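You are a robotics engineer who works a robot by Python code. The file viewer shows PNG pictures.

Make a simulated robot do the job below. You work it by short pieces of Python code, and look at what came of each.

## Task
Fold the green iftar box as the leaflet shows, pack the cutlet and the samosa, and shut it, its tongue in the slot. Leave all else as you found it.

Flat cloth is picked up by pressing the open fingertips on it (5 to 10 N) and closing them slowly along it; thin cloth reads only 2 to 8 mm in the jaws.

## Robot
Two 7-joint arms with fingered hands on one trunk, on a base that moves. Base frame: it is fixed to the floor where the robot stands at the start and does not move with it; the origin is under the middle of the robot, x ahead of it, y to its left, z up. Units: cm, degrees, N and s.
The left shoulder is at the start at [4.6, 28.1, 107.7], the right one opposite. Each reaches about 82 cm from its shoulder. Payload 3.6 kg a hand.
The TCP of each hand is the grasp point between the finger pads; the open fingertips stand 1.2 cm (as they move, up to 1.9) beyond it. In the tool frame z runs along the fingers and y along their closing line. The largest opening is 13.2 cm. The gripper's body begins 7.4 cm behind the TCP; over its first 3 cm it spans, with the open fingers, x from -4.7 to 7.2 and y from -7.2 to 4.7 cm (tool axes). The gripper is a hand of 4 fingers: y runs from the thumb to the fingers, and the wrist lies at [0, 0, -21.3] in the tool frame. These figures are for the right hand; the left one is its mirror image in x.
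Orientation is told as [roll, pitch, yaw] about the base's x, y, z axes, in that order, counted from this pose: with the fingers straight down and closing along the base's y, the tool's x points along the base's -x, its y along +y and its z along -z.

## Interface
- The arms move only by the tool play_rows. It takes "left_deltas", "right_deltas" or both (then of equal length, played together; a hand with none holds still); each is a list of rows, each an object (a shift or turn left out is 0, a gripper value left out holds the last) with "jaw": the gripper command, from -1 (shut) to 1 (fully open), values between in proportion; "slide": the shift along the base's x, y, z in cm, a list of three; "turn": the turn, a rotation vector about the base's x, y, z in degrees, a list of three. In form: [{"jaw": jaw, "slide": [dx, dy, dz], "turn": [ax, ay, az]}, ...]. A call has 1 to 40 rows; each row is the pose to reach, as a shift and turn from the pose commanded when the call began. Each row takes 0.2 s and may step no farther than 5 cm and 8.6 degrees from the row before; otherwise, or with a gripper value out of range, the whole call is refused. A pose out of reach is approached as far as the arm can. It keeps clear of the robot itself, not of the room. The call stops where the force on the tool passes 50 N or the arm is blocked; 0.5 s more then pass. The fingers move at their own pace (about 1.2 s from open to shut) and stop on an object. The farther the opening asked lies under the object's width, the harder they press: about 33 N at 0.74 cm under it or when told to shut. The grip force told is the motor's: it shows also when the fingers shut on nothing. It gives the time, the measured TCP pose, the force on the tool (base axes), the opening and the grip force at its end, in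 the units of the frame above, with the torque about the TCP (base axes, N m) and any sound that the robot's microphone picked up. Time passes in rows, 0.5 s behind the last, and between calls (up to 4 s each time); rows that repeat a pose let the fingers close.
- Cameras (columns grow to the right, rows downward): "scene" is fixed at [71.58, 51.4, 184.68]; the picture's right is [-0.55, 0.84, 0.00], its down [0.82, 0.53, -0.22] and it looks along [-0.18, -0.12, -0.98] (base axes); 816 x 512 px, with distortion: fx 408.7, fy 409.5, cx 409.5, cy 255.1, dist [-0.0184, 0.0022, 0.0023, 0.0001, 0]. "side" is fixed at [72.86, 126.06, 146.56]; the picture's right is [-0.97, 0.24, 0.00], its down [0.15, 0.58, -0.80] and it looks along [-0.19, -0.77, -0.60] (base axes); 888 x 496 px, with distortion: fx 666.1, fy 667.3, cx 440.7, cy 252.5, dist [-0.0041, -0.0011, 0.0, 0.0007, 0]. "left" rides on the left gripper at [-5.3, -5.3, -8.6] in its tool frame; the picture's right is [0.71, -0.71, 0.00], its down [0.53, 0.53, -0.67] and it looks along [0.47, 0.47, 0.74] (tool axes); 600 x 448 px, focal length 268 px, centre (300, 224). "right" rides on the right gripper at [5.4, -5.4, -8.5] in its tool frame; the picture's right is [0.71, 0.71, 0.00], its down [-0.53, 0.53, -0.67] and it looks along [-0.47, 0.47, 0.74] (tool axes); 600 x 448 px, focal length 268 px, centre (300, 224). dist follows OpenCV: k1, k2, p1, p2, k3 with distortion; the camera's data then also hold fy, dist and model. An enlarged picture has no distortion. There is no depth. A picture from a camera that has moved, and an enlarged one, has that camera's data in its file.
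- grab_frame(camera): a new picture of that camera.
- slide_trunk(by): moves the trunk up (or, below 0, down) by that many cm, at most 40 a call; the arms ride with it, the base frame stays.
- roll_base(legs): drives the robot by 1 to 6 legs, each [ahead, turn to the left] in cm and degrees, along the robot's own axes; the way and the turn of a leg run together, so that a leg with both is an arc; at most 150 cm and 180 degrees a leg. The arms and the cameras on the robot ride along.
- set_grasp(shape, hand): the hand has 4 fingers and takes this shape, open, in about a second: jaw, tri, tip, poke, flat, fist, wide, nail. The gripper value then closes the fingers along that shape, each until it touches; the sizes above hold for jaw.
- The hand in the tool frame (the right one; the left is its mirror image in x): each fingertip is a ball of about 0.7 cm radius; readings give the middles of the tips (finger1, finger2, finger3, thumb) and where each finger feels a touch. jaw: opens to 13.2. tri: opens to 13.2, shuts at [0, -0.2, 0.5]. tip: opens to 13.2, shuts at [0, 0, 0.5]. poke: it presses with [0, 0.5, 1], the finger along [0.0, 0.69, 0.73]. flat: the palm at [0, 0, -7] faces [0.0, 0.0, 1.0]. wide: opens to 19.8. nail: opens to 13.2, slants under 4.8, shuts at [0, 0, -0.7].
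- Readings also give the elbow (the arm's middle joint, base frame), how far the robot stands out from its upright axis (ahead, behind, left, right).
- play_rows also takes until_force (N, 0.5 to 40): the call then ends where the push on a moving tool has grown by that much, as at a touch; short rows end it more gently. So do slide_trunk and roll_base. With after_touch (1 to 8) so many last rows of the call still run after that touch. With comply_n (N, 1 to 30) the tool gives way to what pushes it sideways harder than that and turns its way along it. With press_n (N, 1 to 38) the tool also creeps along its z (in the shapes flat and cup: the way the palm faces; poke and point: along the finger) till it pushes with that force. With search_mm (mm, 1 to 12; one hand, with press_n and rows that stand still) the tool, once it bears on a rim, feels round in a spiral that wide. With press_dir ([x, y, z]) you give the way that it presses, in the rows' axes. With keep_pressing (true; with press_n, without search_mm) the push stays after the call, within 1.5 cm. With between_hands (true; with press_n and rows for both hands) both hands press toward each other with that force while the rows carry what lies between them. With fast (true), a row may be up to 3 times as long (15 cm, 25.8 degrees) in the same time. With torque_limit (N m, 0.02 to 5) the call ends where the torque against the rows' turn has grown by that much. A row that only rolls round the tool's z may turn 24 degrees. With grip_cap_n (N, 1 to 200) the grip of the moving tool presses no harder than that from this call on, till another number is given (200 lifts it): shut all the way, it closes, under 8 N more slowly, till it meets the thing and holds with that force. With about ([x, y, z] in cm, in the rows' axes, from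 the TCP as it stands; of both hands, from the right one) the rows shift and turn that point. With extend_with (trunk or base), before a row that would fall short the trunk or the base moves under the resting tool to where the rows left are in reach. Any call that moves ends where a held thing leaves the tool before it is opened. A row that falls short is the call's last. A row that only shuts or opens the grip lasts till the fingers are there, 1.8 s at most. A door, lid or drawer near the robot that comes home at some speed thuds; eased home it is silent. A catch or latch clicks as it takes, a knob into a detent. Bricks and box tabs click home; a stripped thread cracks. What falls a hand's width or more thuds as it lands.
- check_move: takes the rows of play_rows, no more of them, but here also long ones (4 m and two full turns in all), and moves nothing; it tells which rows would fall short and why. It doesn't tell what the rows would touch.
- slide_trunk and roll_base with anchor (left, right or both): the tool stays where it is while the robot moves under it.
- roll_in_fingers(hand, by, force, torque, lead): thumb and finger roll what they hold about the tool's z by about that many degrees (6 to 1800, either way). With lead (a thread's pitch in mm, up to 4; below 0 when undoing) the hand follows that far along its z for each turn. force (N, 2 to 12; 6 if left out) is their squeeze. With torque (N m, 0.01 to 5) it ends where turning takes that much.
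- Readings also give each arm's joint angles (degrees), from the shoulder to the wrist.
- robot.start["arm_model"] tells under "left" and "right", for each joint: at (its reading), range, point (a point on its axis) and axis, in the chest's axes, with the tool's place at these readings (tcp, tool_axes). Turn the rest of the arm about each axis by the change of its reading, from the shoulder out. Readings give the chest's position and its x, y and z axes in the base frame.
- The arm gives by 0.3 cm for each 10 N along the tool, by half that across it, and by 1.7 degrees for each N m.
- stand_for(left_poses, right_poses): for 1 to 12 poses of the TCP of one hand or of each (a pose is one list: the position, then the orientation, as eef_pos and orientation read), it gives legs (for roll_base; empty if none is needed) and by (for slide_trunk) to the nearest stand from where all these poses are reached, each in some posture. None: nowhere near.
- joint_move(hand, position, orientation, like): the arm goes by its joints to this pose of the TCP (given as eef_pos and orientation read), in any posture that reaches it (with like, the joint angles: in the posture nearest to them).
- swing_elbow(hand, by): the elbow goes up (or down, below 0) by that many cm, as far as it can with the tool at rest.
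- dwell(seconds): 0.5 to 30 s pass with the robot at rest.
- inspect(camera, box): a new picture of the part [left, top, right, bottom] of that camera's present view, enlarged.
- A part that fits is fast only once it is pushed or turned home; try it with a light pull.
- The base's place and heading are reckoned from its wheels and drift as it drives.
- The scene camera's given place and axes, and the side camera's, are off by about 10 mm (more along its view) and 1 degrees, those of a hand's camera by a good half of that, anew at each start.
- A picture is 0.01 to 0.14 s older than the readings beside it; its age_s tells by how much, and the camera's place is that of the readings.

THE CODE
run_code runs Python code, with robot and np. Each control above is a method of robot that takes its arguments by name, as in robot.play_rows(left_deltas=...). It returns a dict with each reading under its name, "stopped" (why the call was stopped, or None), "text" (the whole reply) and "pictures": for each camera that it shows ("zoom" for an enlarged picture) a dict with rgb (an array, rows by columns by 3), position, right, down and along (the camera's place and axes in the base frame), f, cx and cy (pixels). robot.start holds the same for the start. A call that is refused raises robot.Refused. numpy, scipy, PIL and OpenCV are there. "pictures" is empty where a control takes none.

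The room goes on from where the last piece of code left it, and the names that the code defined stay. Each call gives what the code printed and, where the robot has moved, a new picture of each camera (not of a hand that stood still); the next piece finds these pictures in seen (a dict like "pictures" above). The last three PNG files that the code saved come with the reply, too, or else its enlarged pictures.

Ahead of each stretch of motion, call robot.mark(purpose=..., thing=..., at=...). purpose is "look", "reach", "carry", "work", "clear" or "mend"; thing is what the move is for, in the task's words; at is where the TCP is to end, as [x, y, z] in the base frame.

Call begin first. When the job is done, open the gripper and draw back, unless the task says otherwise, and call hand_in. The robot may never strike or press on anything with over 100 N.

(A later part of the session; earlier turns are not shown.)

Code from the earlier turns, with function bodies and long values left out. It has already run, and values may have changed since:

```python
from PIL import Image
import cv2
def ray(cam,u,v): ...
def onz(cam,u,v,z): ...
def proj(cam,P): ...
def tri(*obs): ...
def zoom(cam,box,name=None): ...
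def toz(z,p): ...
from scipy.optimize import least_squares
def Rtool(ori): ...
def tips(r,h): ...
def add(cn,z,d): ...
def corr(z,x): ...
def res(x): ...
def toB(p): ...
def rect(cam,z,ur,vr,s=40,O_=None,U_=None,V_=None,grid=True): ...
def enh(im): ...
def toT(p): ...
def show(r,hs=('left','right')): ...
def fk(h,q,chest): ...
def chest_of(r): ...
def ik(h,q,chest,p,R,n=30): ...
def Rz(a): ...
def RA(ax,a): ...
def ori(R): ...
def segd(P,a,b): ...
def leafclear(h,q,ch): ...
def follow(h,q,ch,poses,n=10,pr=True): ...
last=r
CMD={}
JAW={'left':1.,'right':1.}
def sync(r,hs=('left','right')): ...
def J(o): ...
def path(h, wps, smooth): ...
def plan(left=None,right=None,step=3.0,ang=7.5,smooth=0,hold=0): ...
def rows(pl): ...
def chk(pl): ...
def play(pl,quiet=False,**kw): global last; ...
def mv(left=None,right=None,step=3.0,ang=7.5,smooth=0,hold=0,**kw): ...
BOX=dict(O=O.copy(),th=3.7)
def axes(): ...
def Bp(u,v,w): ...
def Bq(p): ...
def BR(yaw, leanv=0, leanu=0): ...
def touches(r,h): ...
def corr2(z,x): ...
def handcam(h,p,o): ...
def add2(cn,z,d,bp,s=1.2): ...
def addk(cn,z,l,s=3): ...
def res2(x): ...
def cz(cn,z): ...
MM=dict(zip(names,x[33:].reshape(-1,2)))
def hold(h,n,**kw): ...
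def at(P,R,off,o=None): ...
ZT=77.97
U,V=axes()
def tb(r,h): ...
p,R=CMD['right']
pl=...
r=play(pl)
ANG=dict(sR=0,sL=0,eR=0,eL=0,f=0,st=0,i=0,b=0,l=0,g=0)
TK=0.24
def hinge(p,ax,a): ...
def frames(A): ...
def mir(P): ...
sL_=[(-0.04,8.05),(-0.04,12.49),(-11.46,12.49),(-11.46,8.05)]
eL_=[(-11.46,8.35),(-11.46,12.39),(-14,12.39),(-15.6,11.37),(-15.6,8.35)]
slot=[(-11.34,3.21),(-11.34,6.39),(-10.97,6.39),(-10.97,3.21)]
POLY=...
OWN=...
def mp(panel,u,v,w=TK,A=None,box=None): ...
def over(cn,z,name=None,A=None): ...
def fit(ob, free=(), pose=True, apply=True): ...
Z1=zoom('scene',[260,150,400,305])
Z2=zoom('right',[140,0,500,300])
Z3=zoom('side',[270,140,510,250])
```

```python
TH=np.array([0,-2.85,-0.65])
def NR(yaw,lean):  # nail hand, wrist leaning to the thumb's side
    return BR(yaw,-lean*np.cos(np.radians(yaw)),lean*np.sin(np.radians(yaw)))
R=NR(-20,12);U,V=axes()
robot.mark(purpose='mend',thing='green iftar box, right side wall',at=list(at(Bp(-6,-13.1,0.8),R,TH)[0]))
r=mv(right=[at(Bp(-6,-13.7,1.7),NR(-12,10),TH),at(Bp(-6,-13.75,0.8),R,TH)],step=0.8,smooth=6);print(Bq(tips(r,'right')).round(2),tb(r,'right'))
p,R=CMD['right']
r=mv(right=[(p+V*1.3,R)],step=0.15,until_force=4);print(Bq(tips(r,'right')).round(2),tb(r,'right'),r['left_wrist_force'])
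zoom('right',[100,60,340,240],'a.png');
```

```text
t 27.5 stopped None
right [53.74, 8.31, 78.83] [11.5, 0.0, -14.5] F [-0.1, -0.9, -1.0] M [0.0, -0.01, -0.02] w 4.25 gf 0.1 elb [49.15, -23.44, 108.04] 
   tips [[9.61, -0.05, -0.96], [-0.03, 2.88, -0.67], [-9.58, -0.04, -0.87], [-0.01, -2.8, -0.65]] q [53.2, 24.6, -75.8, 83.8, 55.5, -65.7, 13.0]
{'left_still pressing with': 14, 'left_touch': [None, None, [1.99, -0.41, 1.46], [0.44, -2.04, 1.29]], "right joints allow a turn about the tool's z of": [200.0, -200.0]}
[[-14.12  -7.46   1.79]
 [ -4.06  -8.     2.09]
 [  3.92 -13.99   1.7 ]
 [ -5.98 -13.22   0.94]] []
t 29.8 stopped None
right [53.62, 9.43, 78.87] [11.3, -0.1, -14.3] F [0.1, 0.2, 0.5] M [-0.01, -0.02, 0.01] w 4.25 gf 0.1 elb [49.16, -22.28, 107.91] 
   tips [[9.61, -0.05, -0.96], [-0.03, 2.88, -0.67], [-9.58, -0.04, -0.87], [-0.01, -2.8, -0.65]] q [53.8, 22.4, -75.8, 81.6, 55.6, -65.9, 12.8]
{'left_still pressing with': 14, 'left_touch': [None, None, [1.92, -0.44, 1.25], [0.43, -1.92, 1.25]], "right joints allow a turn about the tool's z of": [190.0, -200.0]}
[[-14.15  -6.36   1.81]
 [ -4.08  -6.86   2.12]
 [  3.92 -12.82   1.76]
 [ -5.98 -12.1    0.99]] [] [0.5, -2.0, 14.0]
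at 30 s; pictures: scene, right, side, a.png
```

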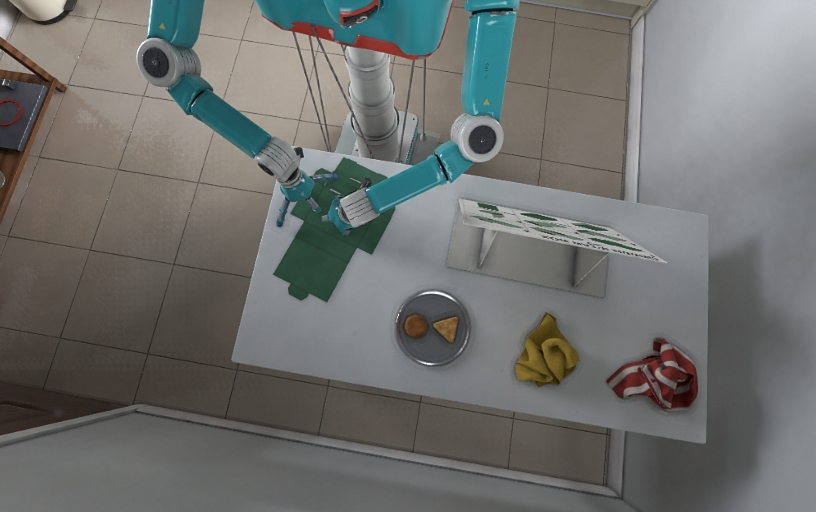

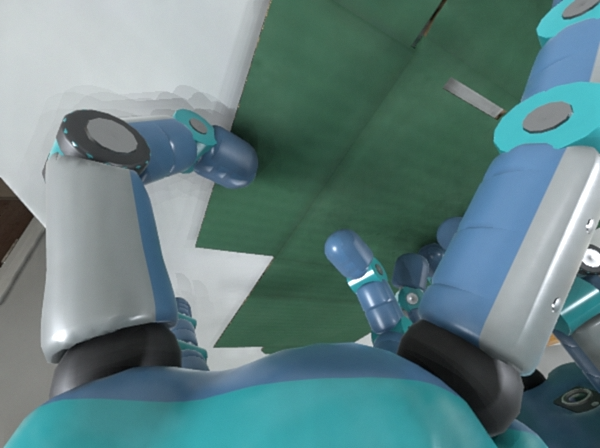

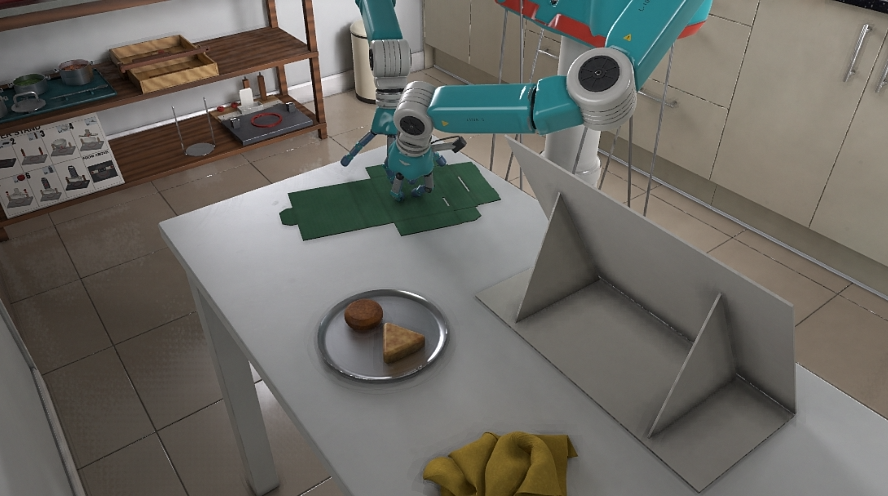

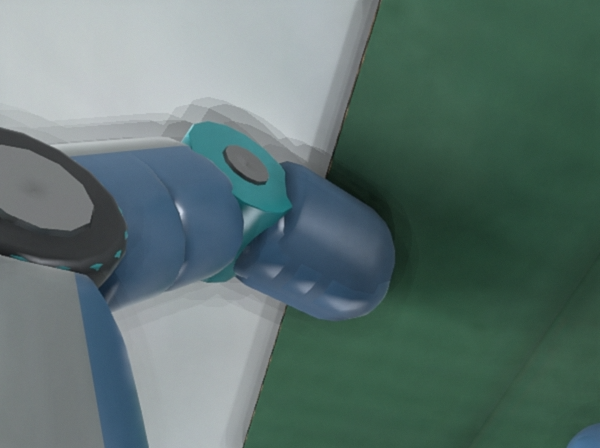

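```python
def play(pl,quiet=False,**kw):
    global last
    r=robot.play_rows(**rows(pl),**kw);last=r
    for h,ps in pl.items():
        JAW[h]=ps[-1][2]
        R=Rtool(r[h+'_orientation']);F=np.array(r[h+'_wrist_force'])
        if np.linalg.norm(F)<2: F=F*0
        CMD[h]=(np.array(r[h+'_eef_pos'])-R@((R.T@F)*[.015,.015,.03]),R)
    if not quiet:
        print('t',r['clock'],'stopped',r['stopped'],{k:v for k,v in r.items() if 'mean' in k or 'sound' in k or 'heard' in k or 'short' in k})
        for h in pl: print(' ',h,'tcp',Bq(r[h+'_eef_pos']).round(2),r[h+'_orientation'],'F',r[h+'_wrist_force'],'w',r[h+'_width'],'gf',r[h+'_gripper_force'],'tips',Bq(tips(r,h)).round(2).tolist(),'touch',tb(r,h))
        ex=[l for l in r['text'].split('\n') if not any(l.startswith(s) for s in('clock','left_','right_','trunk','robot x','stands','chest','left joints','right joints','stopped'))]
        if ex: print('  ',ex)
    return r
sync(last,('right',));R=NR(-20,12)
r=mv(right=[at(Bp(-6,-12.6,1.2),R,TH),at(Bp(-6,-13.6,1.15),R,TH)],step=0.8)
p,R=CMD['right']
r=mv(right=[(p+[0,0,-0.8],R)],step=0.12,until_force=1.5)
p,R=CMD['right']
r=mv(right=[(p+V*1.3,R)],step=0.15,until_force=5);print(r['left_wrist_force'],r.get('right_touch'),r['right_fingertips'][3])
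zoom('right',[100,60,340,240],'a.png');
```

```text
t 30.7 stopped None {}
  right tcp [ -4.96 -10.89   1.11] [12.2, 0.0, -14.3] F [0.1, 0.3, 0.0] w 4.25 gf 0.1 tips [[-14.09, -7.88, 2.04], [-4.03, -8.38, 2.37], [3.98, -14.34, 1.95], [-5.93, -13.6, 1.15]] touch []
t 32.6 stopped stopped in row 7 (right hand): the force on the tool changed by as much as was asked; the commanded pose now lies on the row's line, as far along as the tool got {}
  right tcp [ -4.99 -10.85   0.49] [12.1, 0.0, -14.3] F [0.1, -0.4, 2.0] w 4.31 gf 0.1 tips [[-14.12, -7.83, 1.42], [-4.06, -8.34, 1.75], [3.95, -14.3, 1.33], [-5.95, -13.56, 0.54]] touch [None, None, None, [-6.03, -13.71, -0.06]]
t 34.4 stopped stopped in row 6 (right hand): the force on the tool changed by as much as was asked; the commanded pose now lies on the row's line, as far along as the tool got {}
  right tcp [ -4.99 -10.44   0.7 ] [11.8, -0.1, -14.3] F [-0.6, -3.4, 3.7] w 4.3 gf 0.0 tips [[-14.12, -7.42, 1.61], [-4.06, -7.92, 1.94], [3.95, -13.88, 1.56], [-6.02, -13.21, 0.8]] touch [None, None, None, [-6.05, -12.98, 0.08]]
[0.9, -1.5, 13.8] [None, None, None, [0.14, -2.82, 0.04]] [0.03, -2.88, -0.7]
at 34 s; pictures: scene, right, side, a.png
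```

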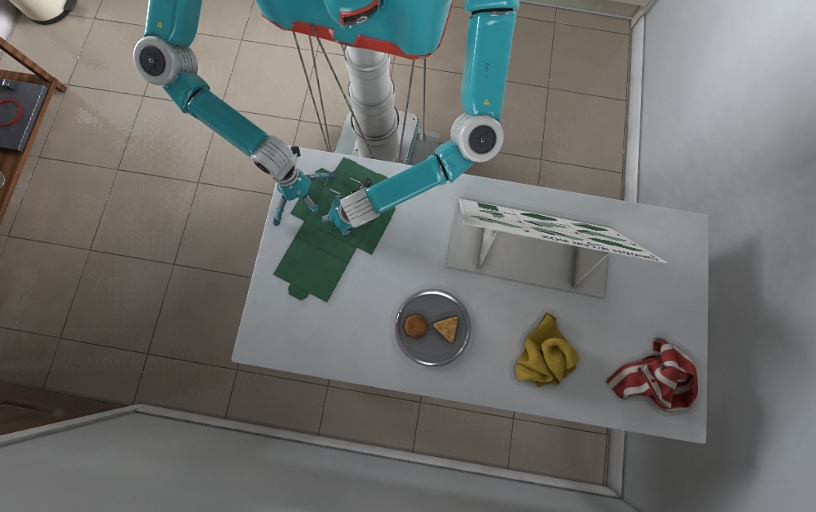

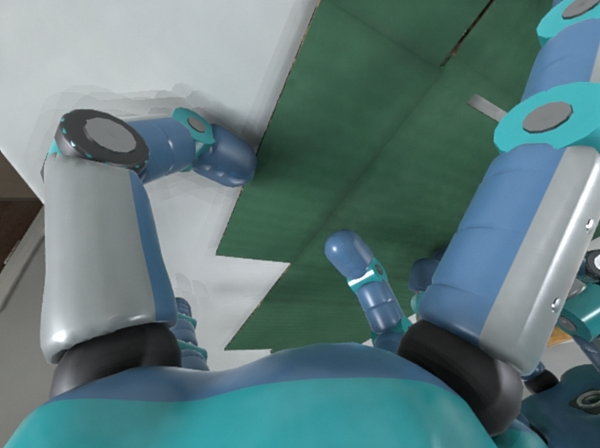

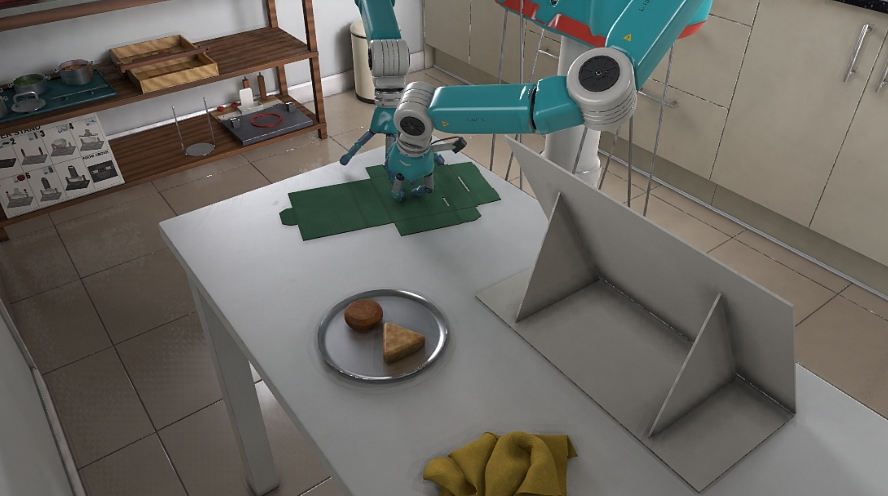

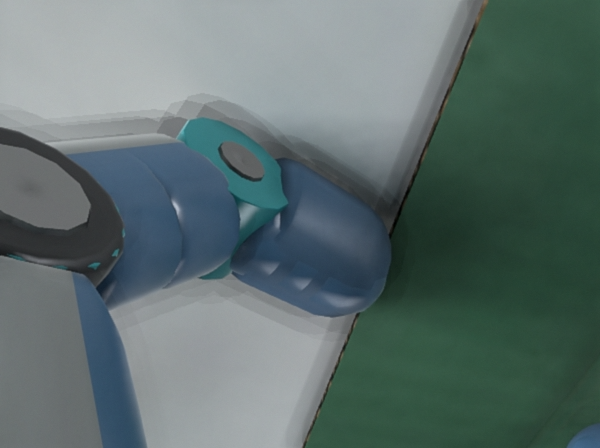

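```python
robot.mark(purpose='work',thing='green iftar box, right side wall',at=list(Bp(-5,-10,4)))
p,R=CMD['right'];NL=np.array([0.3,-2.42,0.08]);c=p+R@NL
ps=[]
for a,dl in[(0,0),(0.5,0),(1,0),(1.5,0),(2.5,1),(4,2),(6,4),(8.5,7),(11.5,10),(15,13),(19,16),(24,19),(30,22),(36,24)]:
    Rn=RA(U,dl)@R;a=np.radians(a)
    ps.append((c+V*4.45*(1-np.cos(a))+[0,0,4.45*np.sin(a)]-Rn@NL,Rn,JAW['right']))
r=play({'right':ps},press_n=6,press_dir=list(V*np.cos(.17)+[0,0,-np.sin(.17)]));print(r['left_wrist_force'],r.get('right_touch'),r['right_fingertips'][3])
zoom('right',[100,60,340,240],'a.png');zoom('side',[330,130,478,213],'b.png');
```

```text
t 37.7 stopped None {}
  right tcp [-5.25 -9.75  3.87] [34.7, 8.1, -12.8] F [-0.5, -5.5, 3.7] w 4.26 gf 0.0 tips [[-14.36, -7.36, 5.98], [-4.3, -7.97, 6.03], [3.69, -13.25, 3.21], [-6.17, -12.09, 3.08]] touch [None, None, None, [-6.3, -11.19, 2.92]]
[1.3, 3.1, 14.9] [None, None, None, [0.41, -1.98, -0.13]] [0.03, -2.53, -0.77]
at 38 s; pictures: scene, right, side, a.png, b.png
```

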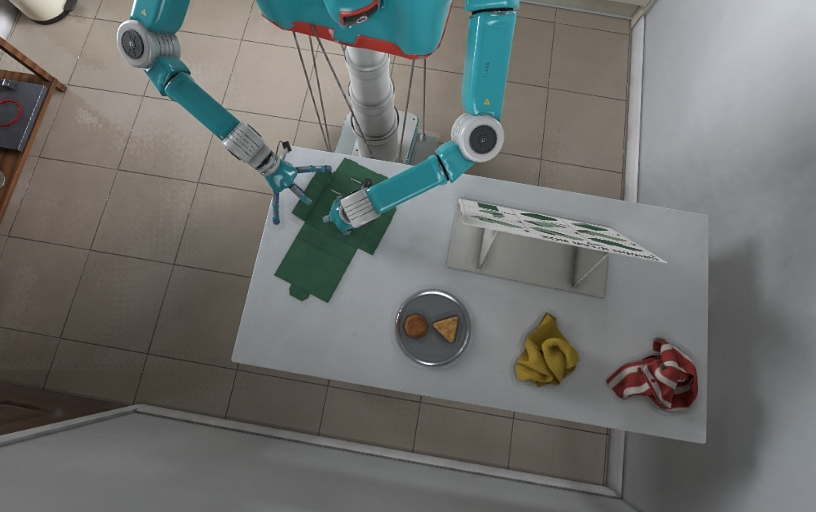

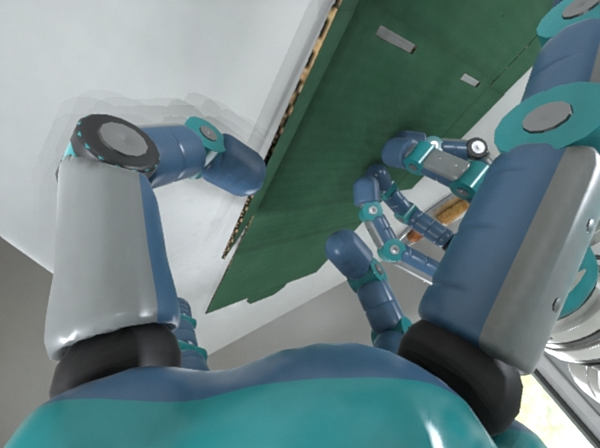

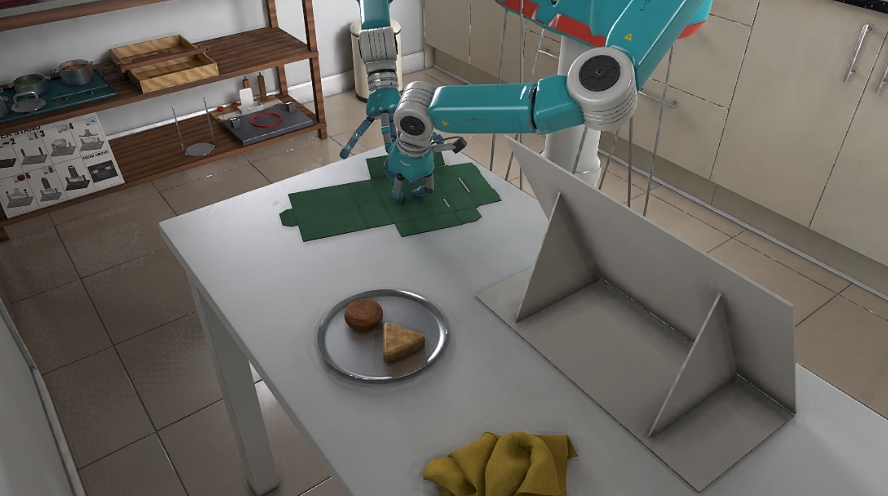

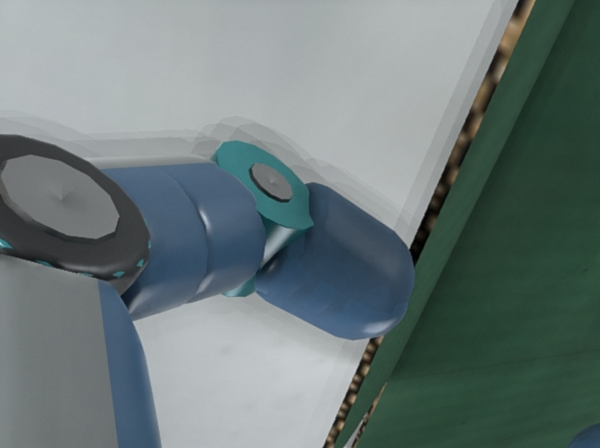

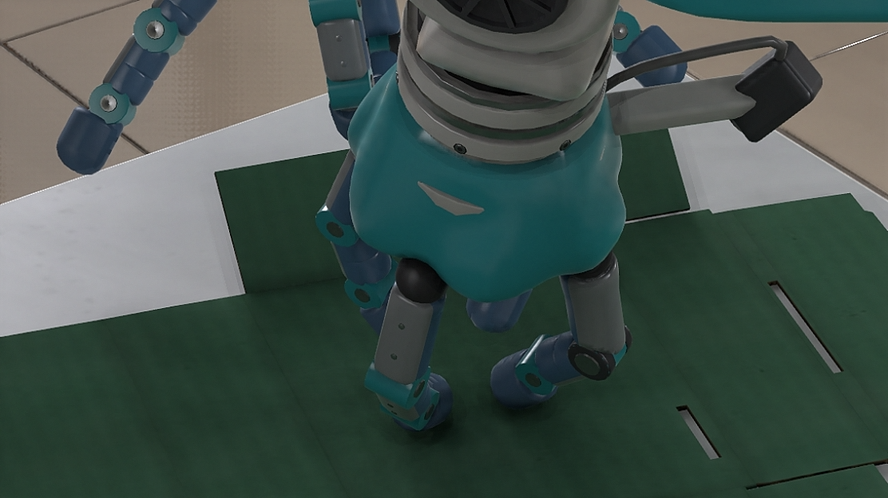

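```python
BOX['O']=BOX['O']+V*0.3
p,R=CMD['right'];c=p+R@NL;a0=np.radians(39)
ps=[]
for a in[44,50,56,62,68]:
    a=np.radians(a);ps.append((c+V*4.45*(np.cos(a0)-np.cos(a))+[0,0,4.45*(np.sin(a)-np.sin(a0))]-R@NL,R,JAW['right']))
r=play({'right':ps},press_n=4,press_dir=list(V*np.cos(.9)+[0,0,-np.sin(.9)]))
def THo(o): return np.array([0,-(o/2+0.7),-0.67])
r=mv(right=[at(Bp(-6,-11.6,4.6),NR(-14,38),THo(4.3),4.3),at(Bp(-6,-12.3,2.6),NR(0,45),THo(3),3)],step=1.0,smooth=8)
Z1=zoom('scene',[270,155,370,230]);Z3=zoom('side',[330,130,478,213]);over('scene',Z1,'a.png',dict(ANG,sR=55));over('side',Z3,'b.png',dict(ANG,sR=55));
```

```text
t 39.2 stopped None {}
  right tcp [-4.97 -8.25  5.58] [34.8, 8.0, -12.8] F [0.2, -3.8, 4.4] w 4.31 gf 0.1 tips [[-14.09, -5.86, 7.67], [-4.03, -6.47, 7.75], [3.96, -11.75, 4.93], [-5.98, -10.69, 4.39]] touch [None, None, None, [-6.25, -10.15, 4.17]]
t 40.5 stopped None {}
  right tcp [ -5.97 -10.22   3.59] [45.0, -0.1, 5.2] F [0.9, -1.1, 0.0] w 2.9 gf 0.1 tips [[-15.31, -10.73, 4.07], [-6.0, -9.26, 5.54], [3.33, -10.74, 4.01], [-5.94, -12.21, 2.6]] touch []
at 41 s; pictures: scene, right, side, a.png, b.png
```

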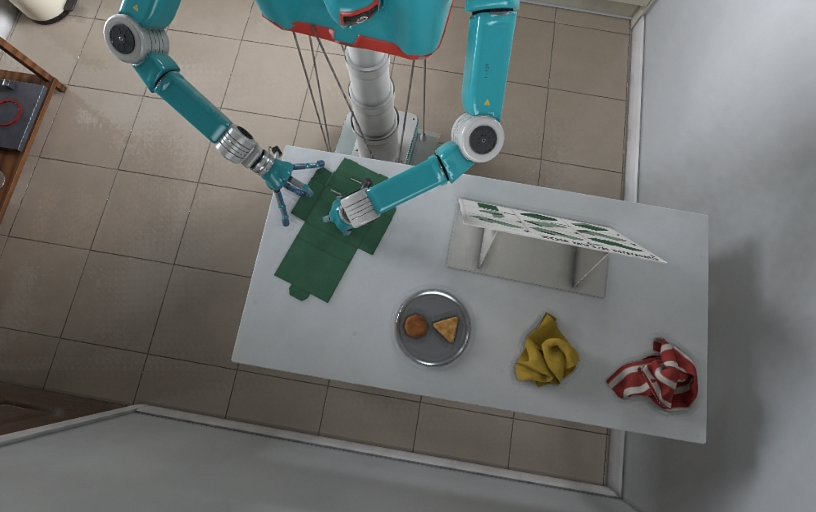

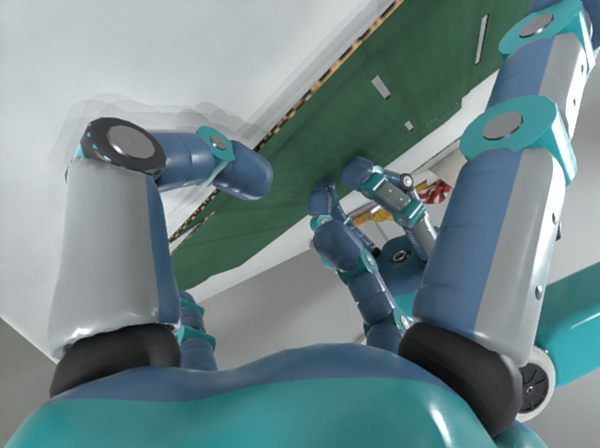

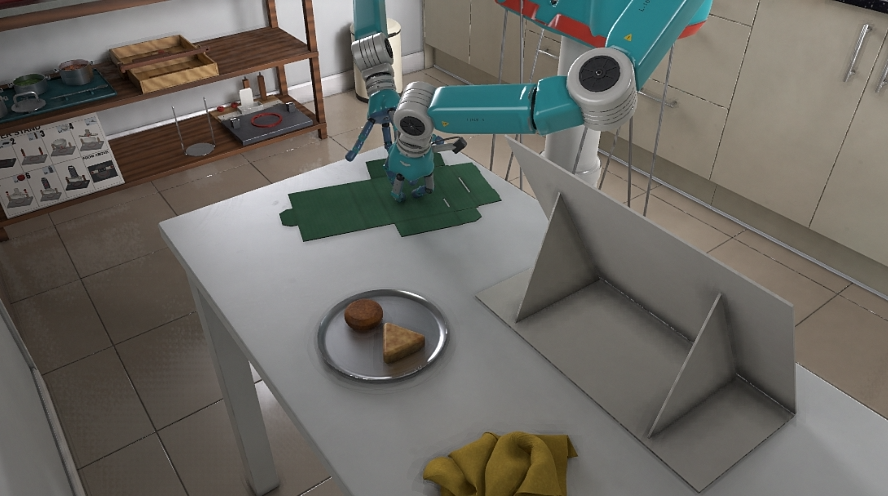

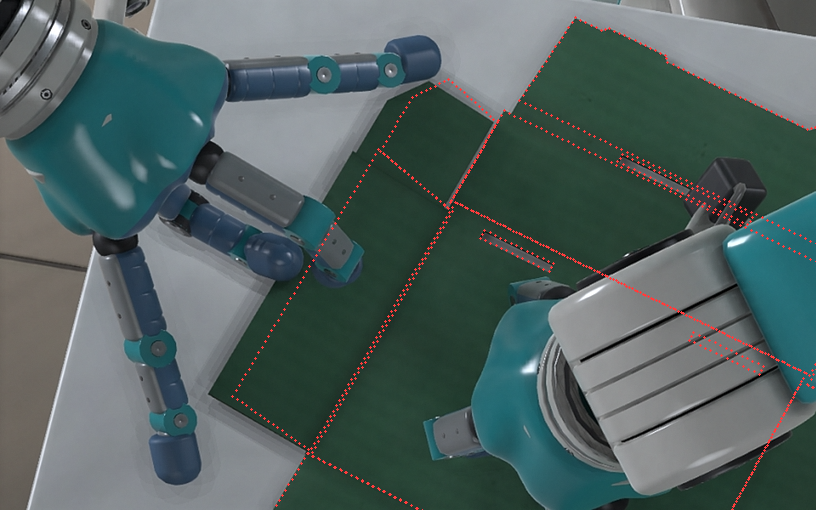

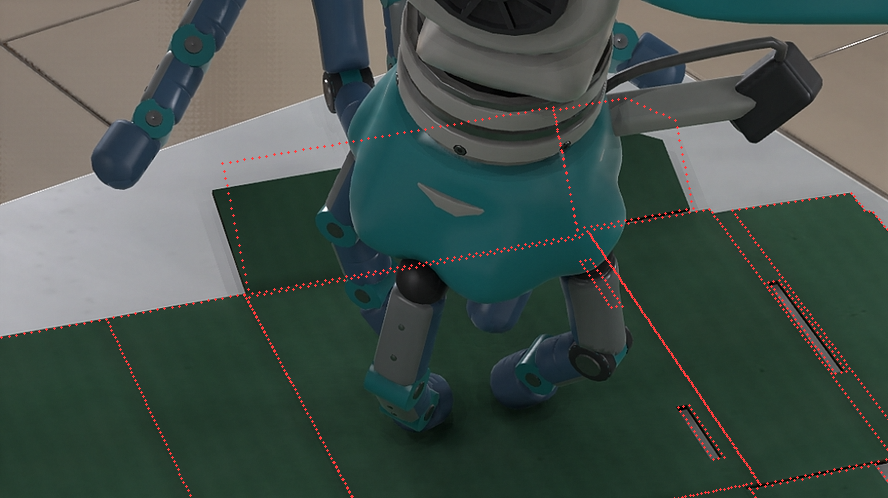

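```python
r=mv(right=[at(Bp(-6,-13.4,2.5),NR(0,38),THo(3),3),at(Bp(-6,-13.5,1.05),NR(0,28),THo(3),3)],step=1.0,smooth=6)
Z1=zoom('scene',[270,155,370,230],'a.png');Z3=zoom('side',[330,130,478,213],'b.png')
for a in(20,30,40,50): print(a,proj(cz('scene',Z1),mp('sR',-0.04,-12.49,A=dict(ANG,sR=a))).round(),proj(cz('side',Z3),mp('sR',-0.04,-12.49,A=dict(ANG,sR=a))).round())
```

```text
t 42.2 stopped None {}
  right tcp [ -6.11 -11.28   1.49] [28.4, 0.1, 5.6] F [1.4, -0.7, 4.1] w 3.02 gf 0.0 tips [[-15.4, -11.58, 2.07], [-6.12, -9.67, 3.11], [3.12, -11.53, 1.99], [-6.07, -13.48, 1.11]] touch [None, None, None, [-6.09, -15.33, -0.05]]
20 [[209. 394.]] [[214. 195.]]
30 [[212. 392.]] [[215. 181.]]
40 [[218. 392.]] [[217. 171.]]
50 [[227. 394.]] [[220. 165.]]
at 42 s; pictures: scene, right, side, a.png, b.png
```

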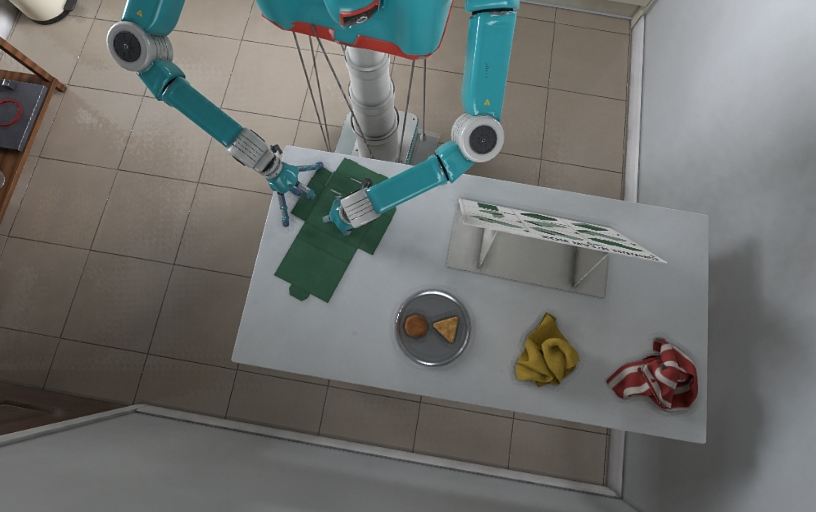

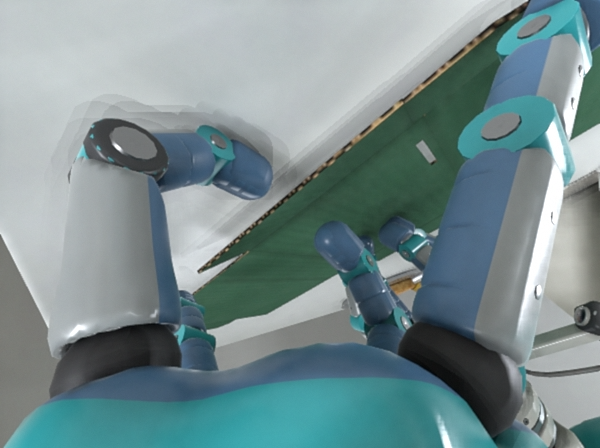

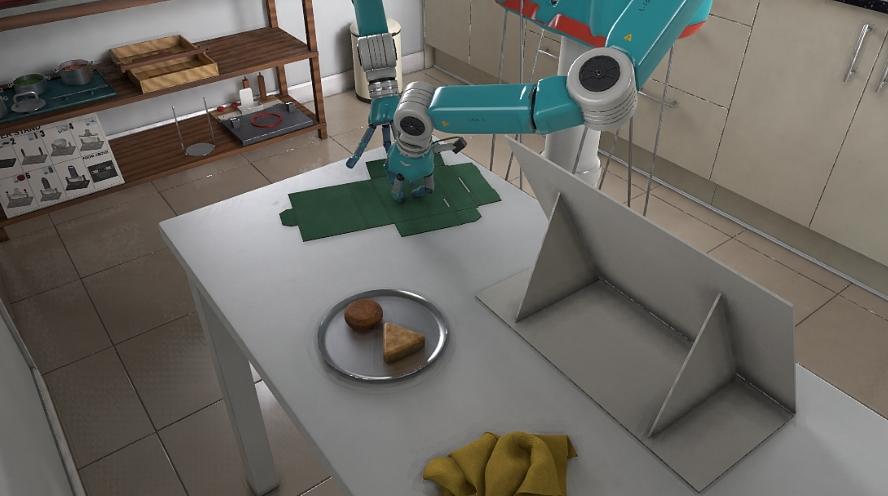

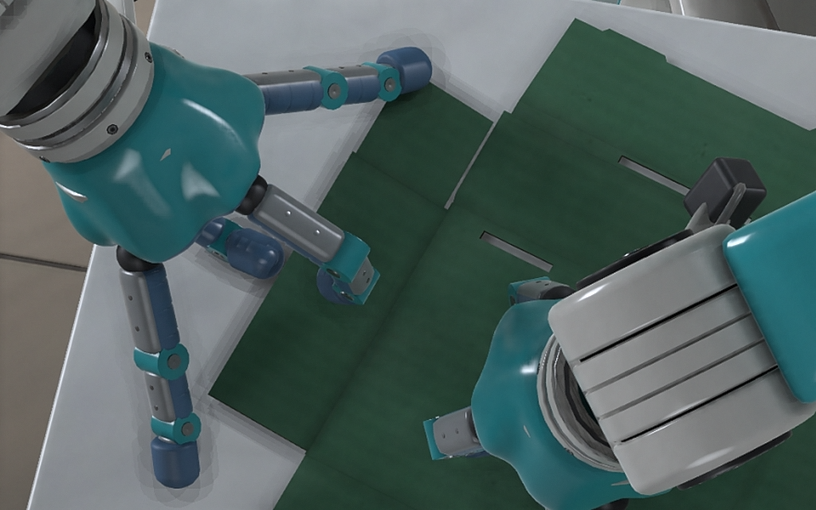

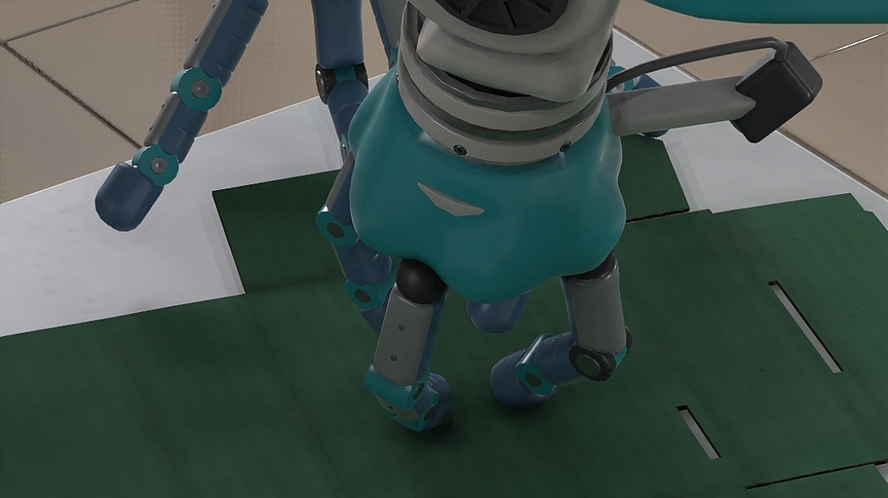

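```python
def sidept(phi,u,rho=3.4,off=0.9,sg=-1):
    a=np.radians(phi);return Bp(u,sg*(8.05+rho*np.cos(a)+off*np.sin(a)),0.15+rho*np.sin(a)-off*np.cos(a))
w=[at(Bp(-6.5,-12.3,1.22),NR(0,28),THo(4.2),4.2)]
for phi,ln,o in[(38,28,4.2),(52,32,4.2),(66,38,4.2),(80,44,4),(95,50,3.6),(105,52,3.2),(114,54,3)]: w.append(at(sidept(phi,-7),NR(0,ln),THo(o),o))
r=mv(right=w,step=0.8,hold=3);print(r['left_wrist_force'])
Z1=zoom('scene',[270,155,370,230],'a.png')
r=mv(right=[at(sidept(95,-7),NR(0,54),THo(3),3),at(sidept(80,-7),NR(0,52),THo(3),3),at(sidept(66,-7),NR(0,48),THo(3),3)],step=0.8)
Z2=zoom('scene',[270,155,370,230],'b.png');Z3=zoom('side',[330,130,478,213],'c.png')
for a in(60,70,80,90,100,110,120): print(a,proj(cz('scene',Z1),mp('sR',-0.04,-12.49,A=dict(ANG,sR=a))).round(),proj(cz('side',Z3),mp('sR',-0.04,-12.49,A=dict(ANG,sR=a))).round())
```

```text
t 45.2 stopped None {'left_mean force': [0.06, 2.71, 14.56], 'right_mean force': [0.12, -0.99, 0.68]}
  right tcp [-6.95 -5.7   5.27] [53.6, 0.1, 5.7] F [-0.6, -1.7, 0.7] w 2.94 gf 0.0 tips [[-16.2, -6.14, 5.65], [-6.96, -4.93, 7.42], [2.29, -6.19, 5.6], [-6.97, -7.51, 3.87]] touch [None, None, None, [-6.77, -6.82, 3.81]]
[-0.3, 2.0, 13.8]
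t 46.5 stopped None {}
  right tcp [-6.99 -8.1   3.87] [48.3, 0.1, 5.2] F [-0.7, -0.3, 0.4] w 3.0 gf 0.0 tips [[-16.24, -8.43, 4.28], [-6.99, -7.14, 5.94], [2.25, -8.64, 4.24], [-6.96, -9.89, 2.61]] touch []
60 [[239. 398.]] [[224. 162.]]
70 [[253. 403.]] [[229. 164.]]
80 [[268. 411.]] [[235. 170.]]
90 [[286. 419.]] [[241. 180.]]
100 [[304. 428.]] [[247. 193.]]
110 [[322. 438.]] [[254. 210.]]
120 [[340. 449.]] [[260. 230.]]
at 47 s; pictures: scene, right, side, a.png, b.png, c.png
```

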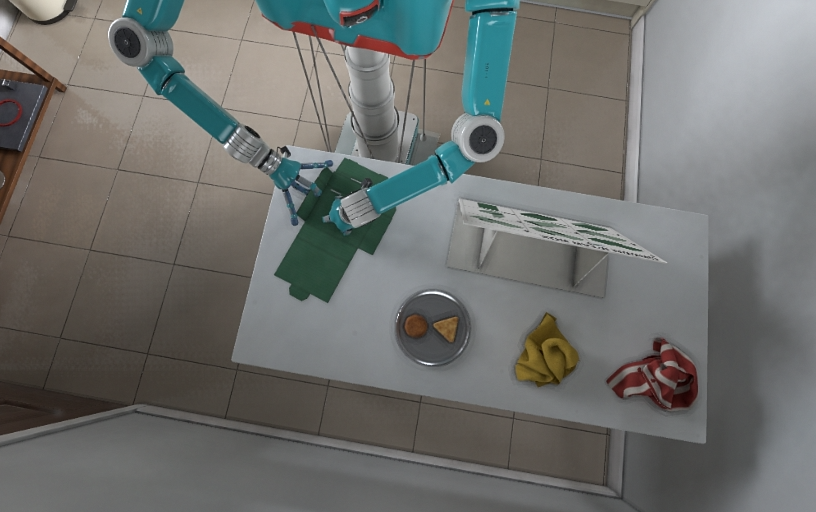

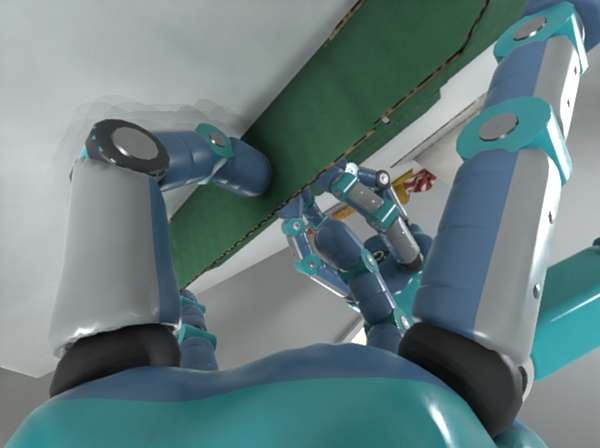

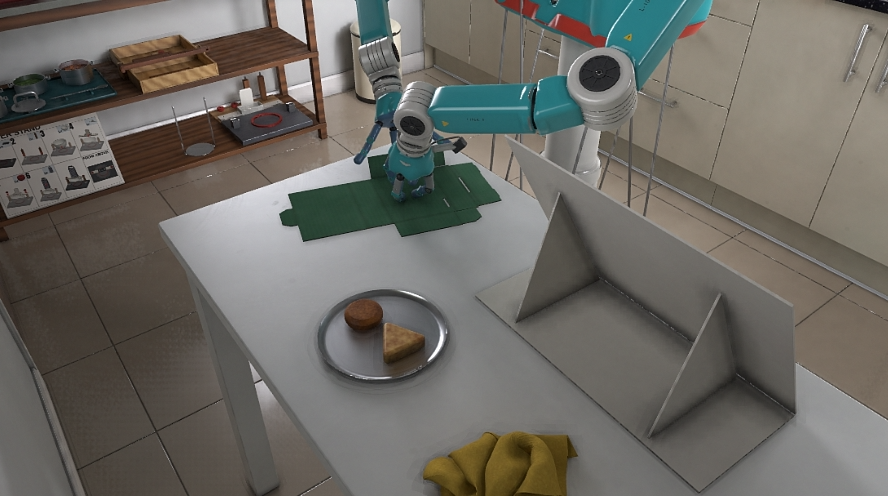

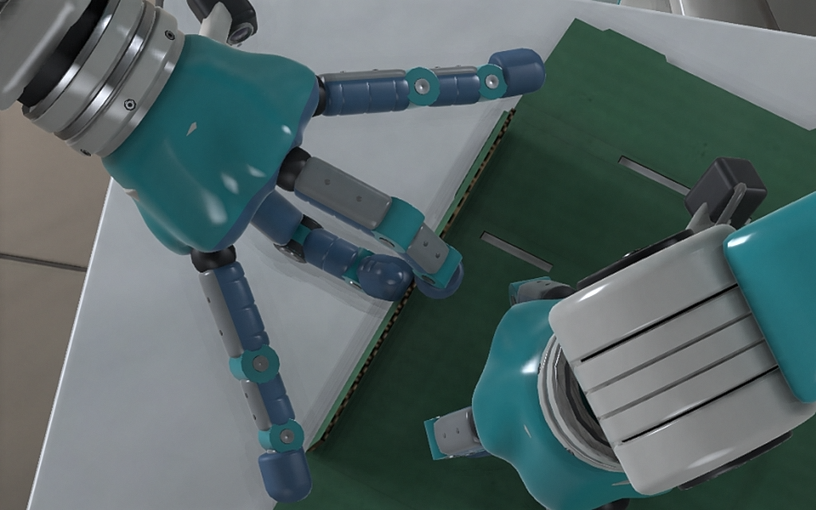

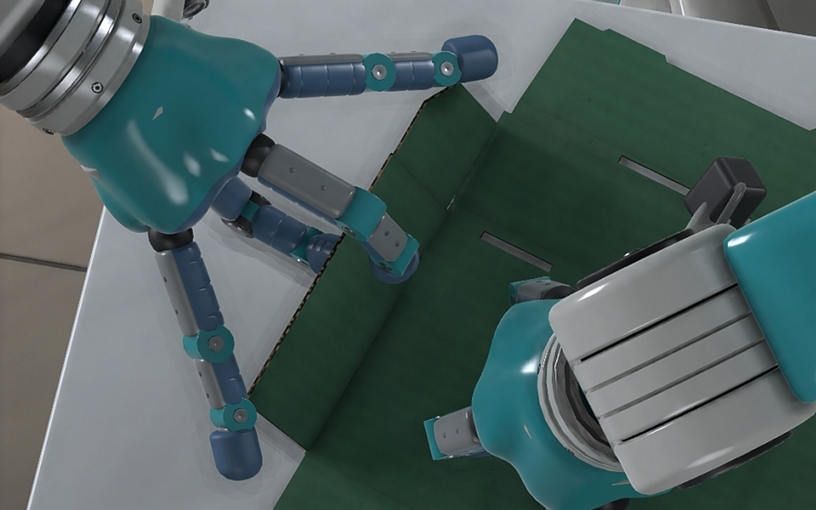

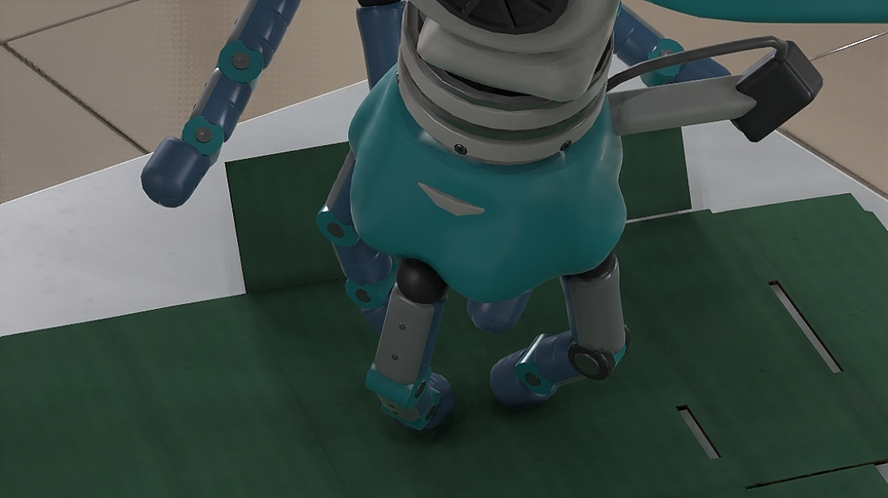

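```python
def sidept(phi,u,rho=3.45,off=0.84,sg=-1):
    a=np.radians(phi);return Bp(u,sg*(8.05+rho*np.cos(a)+off*np.sin(a)),0.15+rho*np.sin(a)-off*np.cos(a))
w=[at(sidept(phi,u),NR(0,ln),THo(o),o) for phi,u,ln,o in[(80,-6.6,52,3),(95,-6.3,55,3),(110,-6.3,56,3),(121,-6.3,56,3),(131,-6.3,56,3)]]
r=mv(right=w,step=0.9,hold=2)
Z1=zoom('scene',[270,155,370,230],'a.png')
robot.mark(purpose='clear',thing='green iftar box, right side wall',at=list(Bp(-4,-15,12)))
r=mv(right=[at(Bp(-6.3,-8.3,3.9),NR(0,56),THo(3),3),at(Bp(-6.3,-10.8,4.4),NR(0,52),THo(3),3),(Bp(-4,-15,12),BR(25,-26,5),3)],step=2,smooth=8)
Z2=zoom('scene',[270,155,370,230],'b.png')
for a in(80,90,100,120,130,140): print(a,proj(cz('scene',Z1),mp('sR',-0.04,-12.49,A=dict(ANG,sR=a))).round(),proj(cz('scene',Z1),mp('sR',-11.46,-12.49,A=dict(ANG,sR=a))).round())
```

```text
t 48.2 stopped None {'left_mean force': [0.26, 1.26, 13.34], 'right_mean force': [0.54, -1.26, 0.47]}
  right tcp [-6.35 -4.88  4.95] [55.8, -0.3, 5.5] F [0.6, -0.9, 0.9] w 3.0 gf 0.1 tips [[-15.6, -5.3, 5.25], [-6.37, -4.19, 7.13], [2.89, -5.42, 5.32], [-6.37, -6.62, 3.58]] touch [None, None, None, [-6.29, -6.09, 3.24]]
t 50.1 stopped None {}
  right tcp [ -4.06 -14.98  11.96] [26.0, -6.1, 29.2] F [-0.3, 0.4, -0.5] w 3.0 gf 0.0 tips [[-12.45, -18.88, 11.48], [-4.9, -13.52, 13.5], [4.42, -11.59, 13.49], [-3.16, -17.02, 11.65]] touch []
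80 [[268. 411.]] [[415. 162.]]
90 [[286. 419.]] [[432. 170.]]
100 [[304. 428.]] [[450. 179.]]
120 [[340. 449.]] [[484. 200.]]
130 [[357. 459.]] [[500. 211.]]
140 [[372. 470.]] [[514. 222.]]
at 50 s; pictures: scene, right, side, a.png, b.png
```

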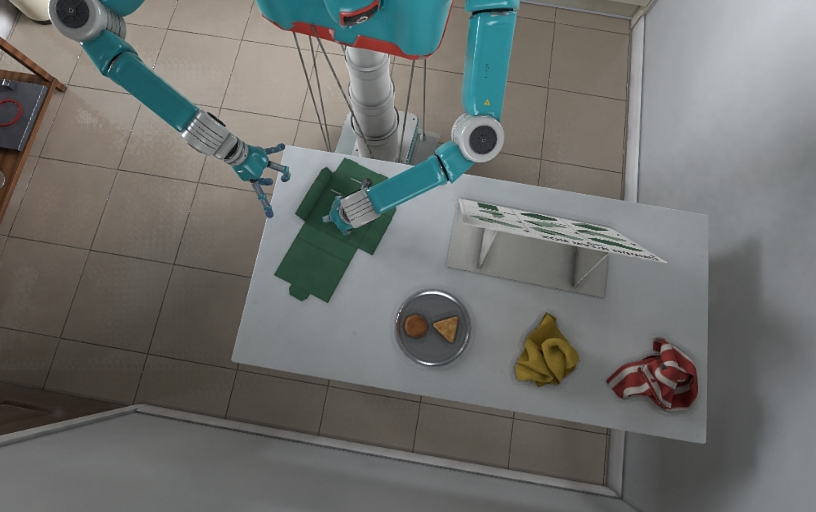

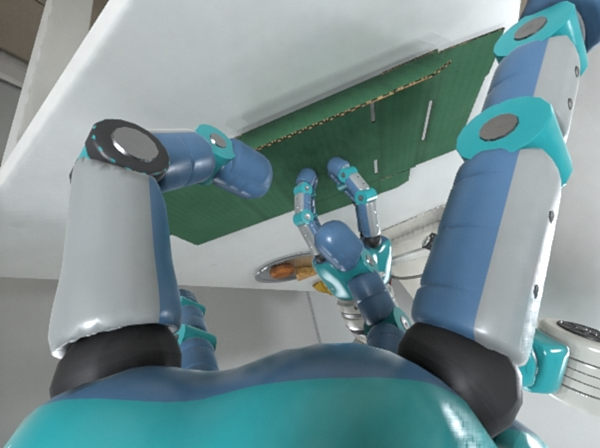

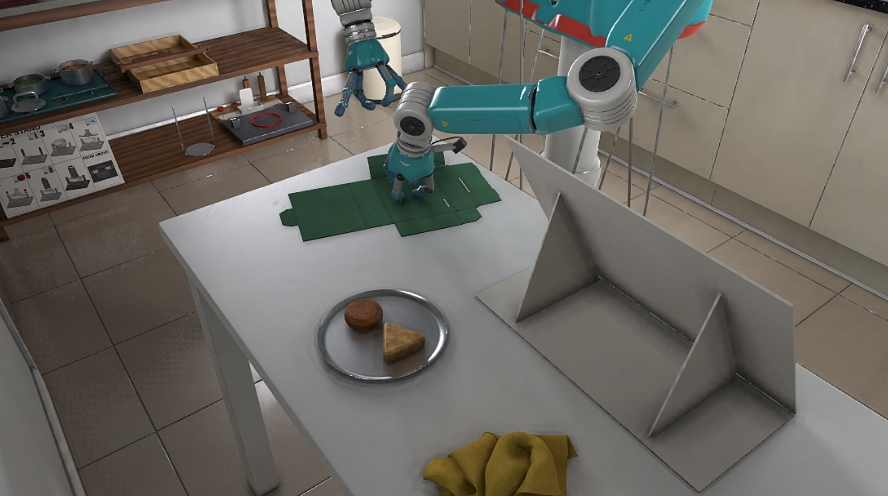

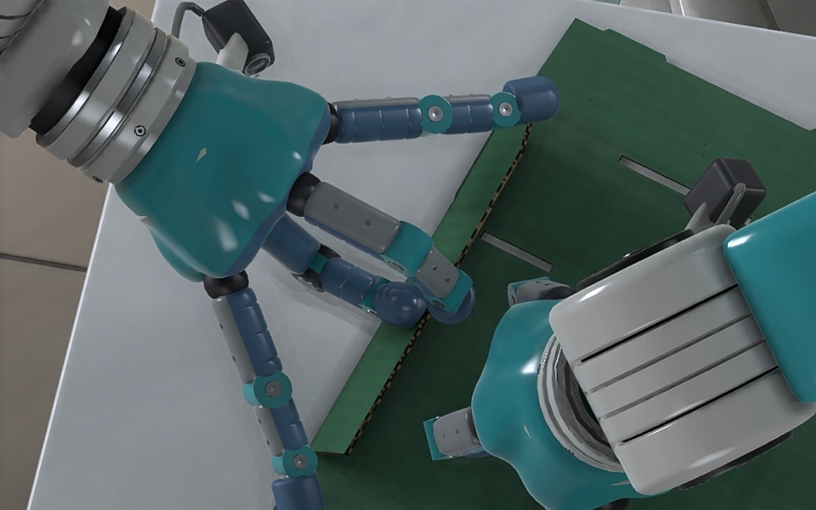

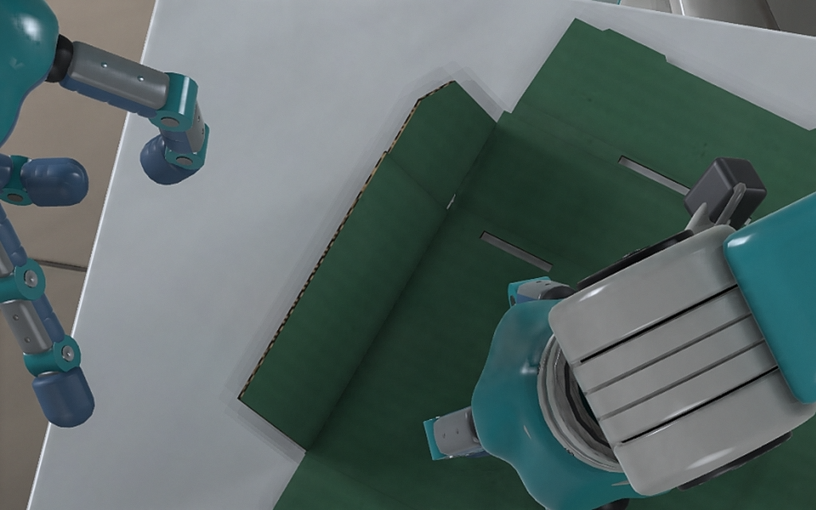

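```python
robot.mark(purpose='work',thing='green iftar box, right side wall',at=list(Bp(-5.4,-4.5,1.5)))
w=[at(Bp(-5.4,-13.5,4.2),NR(0,48),THo(3),3),at(Bp(-5.4,-11.3,2.5),NR(0,48),THo(3),3)]
r=mv(right=w,step=2.2,smooth=10)
w=[at(sidept(phi,-5.4,rho),NR(0,ln),THo(o),o) for phi,rho,ln,o in[(70,3.4,50,3),(90,3.4,52,3),(110,3.4,52,2.8),(128,3.4,48,2.2),(143,3.3,40,1.4),(156,3.2,32,0.7),(166,3.1,26,0.4)]]
pl=plan(right=w,step=0.9,hold=4);print(robot.check_move(**rows(pl))['text'])
r=play(pl);print(r['left_wrist_force'])
Z1=zoom('scene',[270,155,370,230],'a.png');Z3=zoom('side',[330,130,478,213],'b.png')
for a in(150,160,170,180): print(a,proj(cz('scene',Z1),mp('sR',-0.04,-12.49,0,A=dict(ANG,sR=a))).round(),proj(cz('side',Z3),mp('sR',-0.04,-12.49,0,A=dict(ANG,sR=a))).round())
```

```text
t 52.4 stopped None {}
  right tcp [-5.26 -9.19  3.63] [48.0, 0.1, 5.4] F [-0.7, 0.6, -0.1] w 3.0 gf 0.1 tips [[-14.51, -9.55, 4.04], [-5.27, -8.22, 5.7], [3.98, -9.7, 4.01], [-5.3, -11.14, 2.51]] touch []
every row is in reach
right fingertips at the last pose, as now bent (base frame): [[43.5, 13.8, 80.0], [52.5, 16.5, 81.1], [61.9, 15.4, 80.0], [52.9, 12.6, 79.1]]
t 55.5 stopped None {'left_mean force': [0.64, 2.93, 13.94], 'right_mean force': [-1.54, -5.45, 12.38]}
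  right tcp [-5.43 -4.19  2.22] [26.1, 0.2, 4.5] F [-0.2, -5.9, 13.2] w 0.82 gf 22.1 tips [[-14.59, -4.21, 2.68], [-5.41, -4.32, 3.34], [2.88, -4.32, 2.25], [-5.46, -5.34, 3.14]] touch [[-13.87, -4.94, 3.14], [-5.34, -4.54, 2.92], None, [-5.44, -4.81, 2.74]]
[0.8, 3.6, 13.1]
150 [[381. 476.]] [[275. 292.]]
160 [[392. 485.]] [[279. 316.]]
170 [[401. 493.]] [[282. 339.]]
180 [[407. 499.]] [[284. 361.]]
at 55 s; pictures: scene, right, side, a.png, b.png
```

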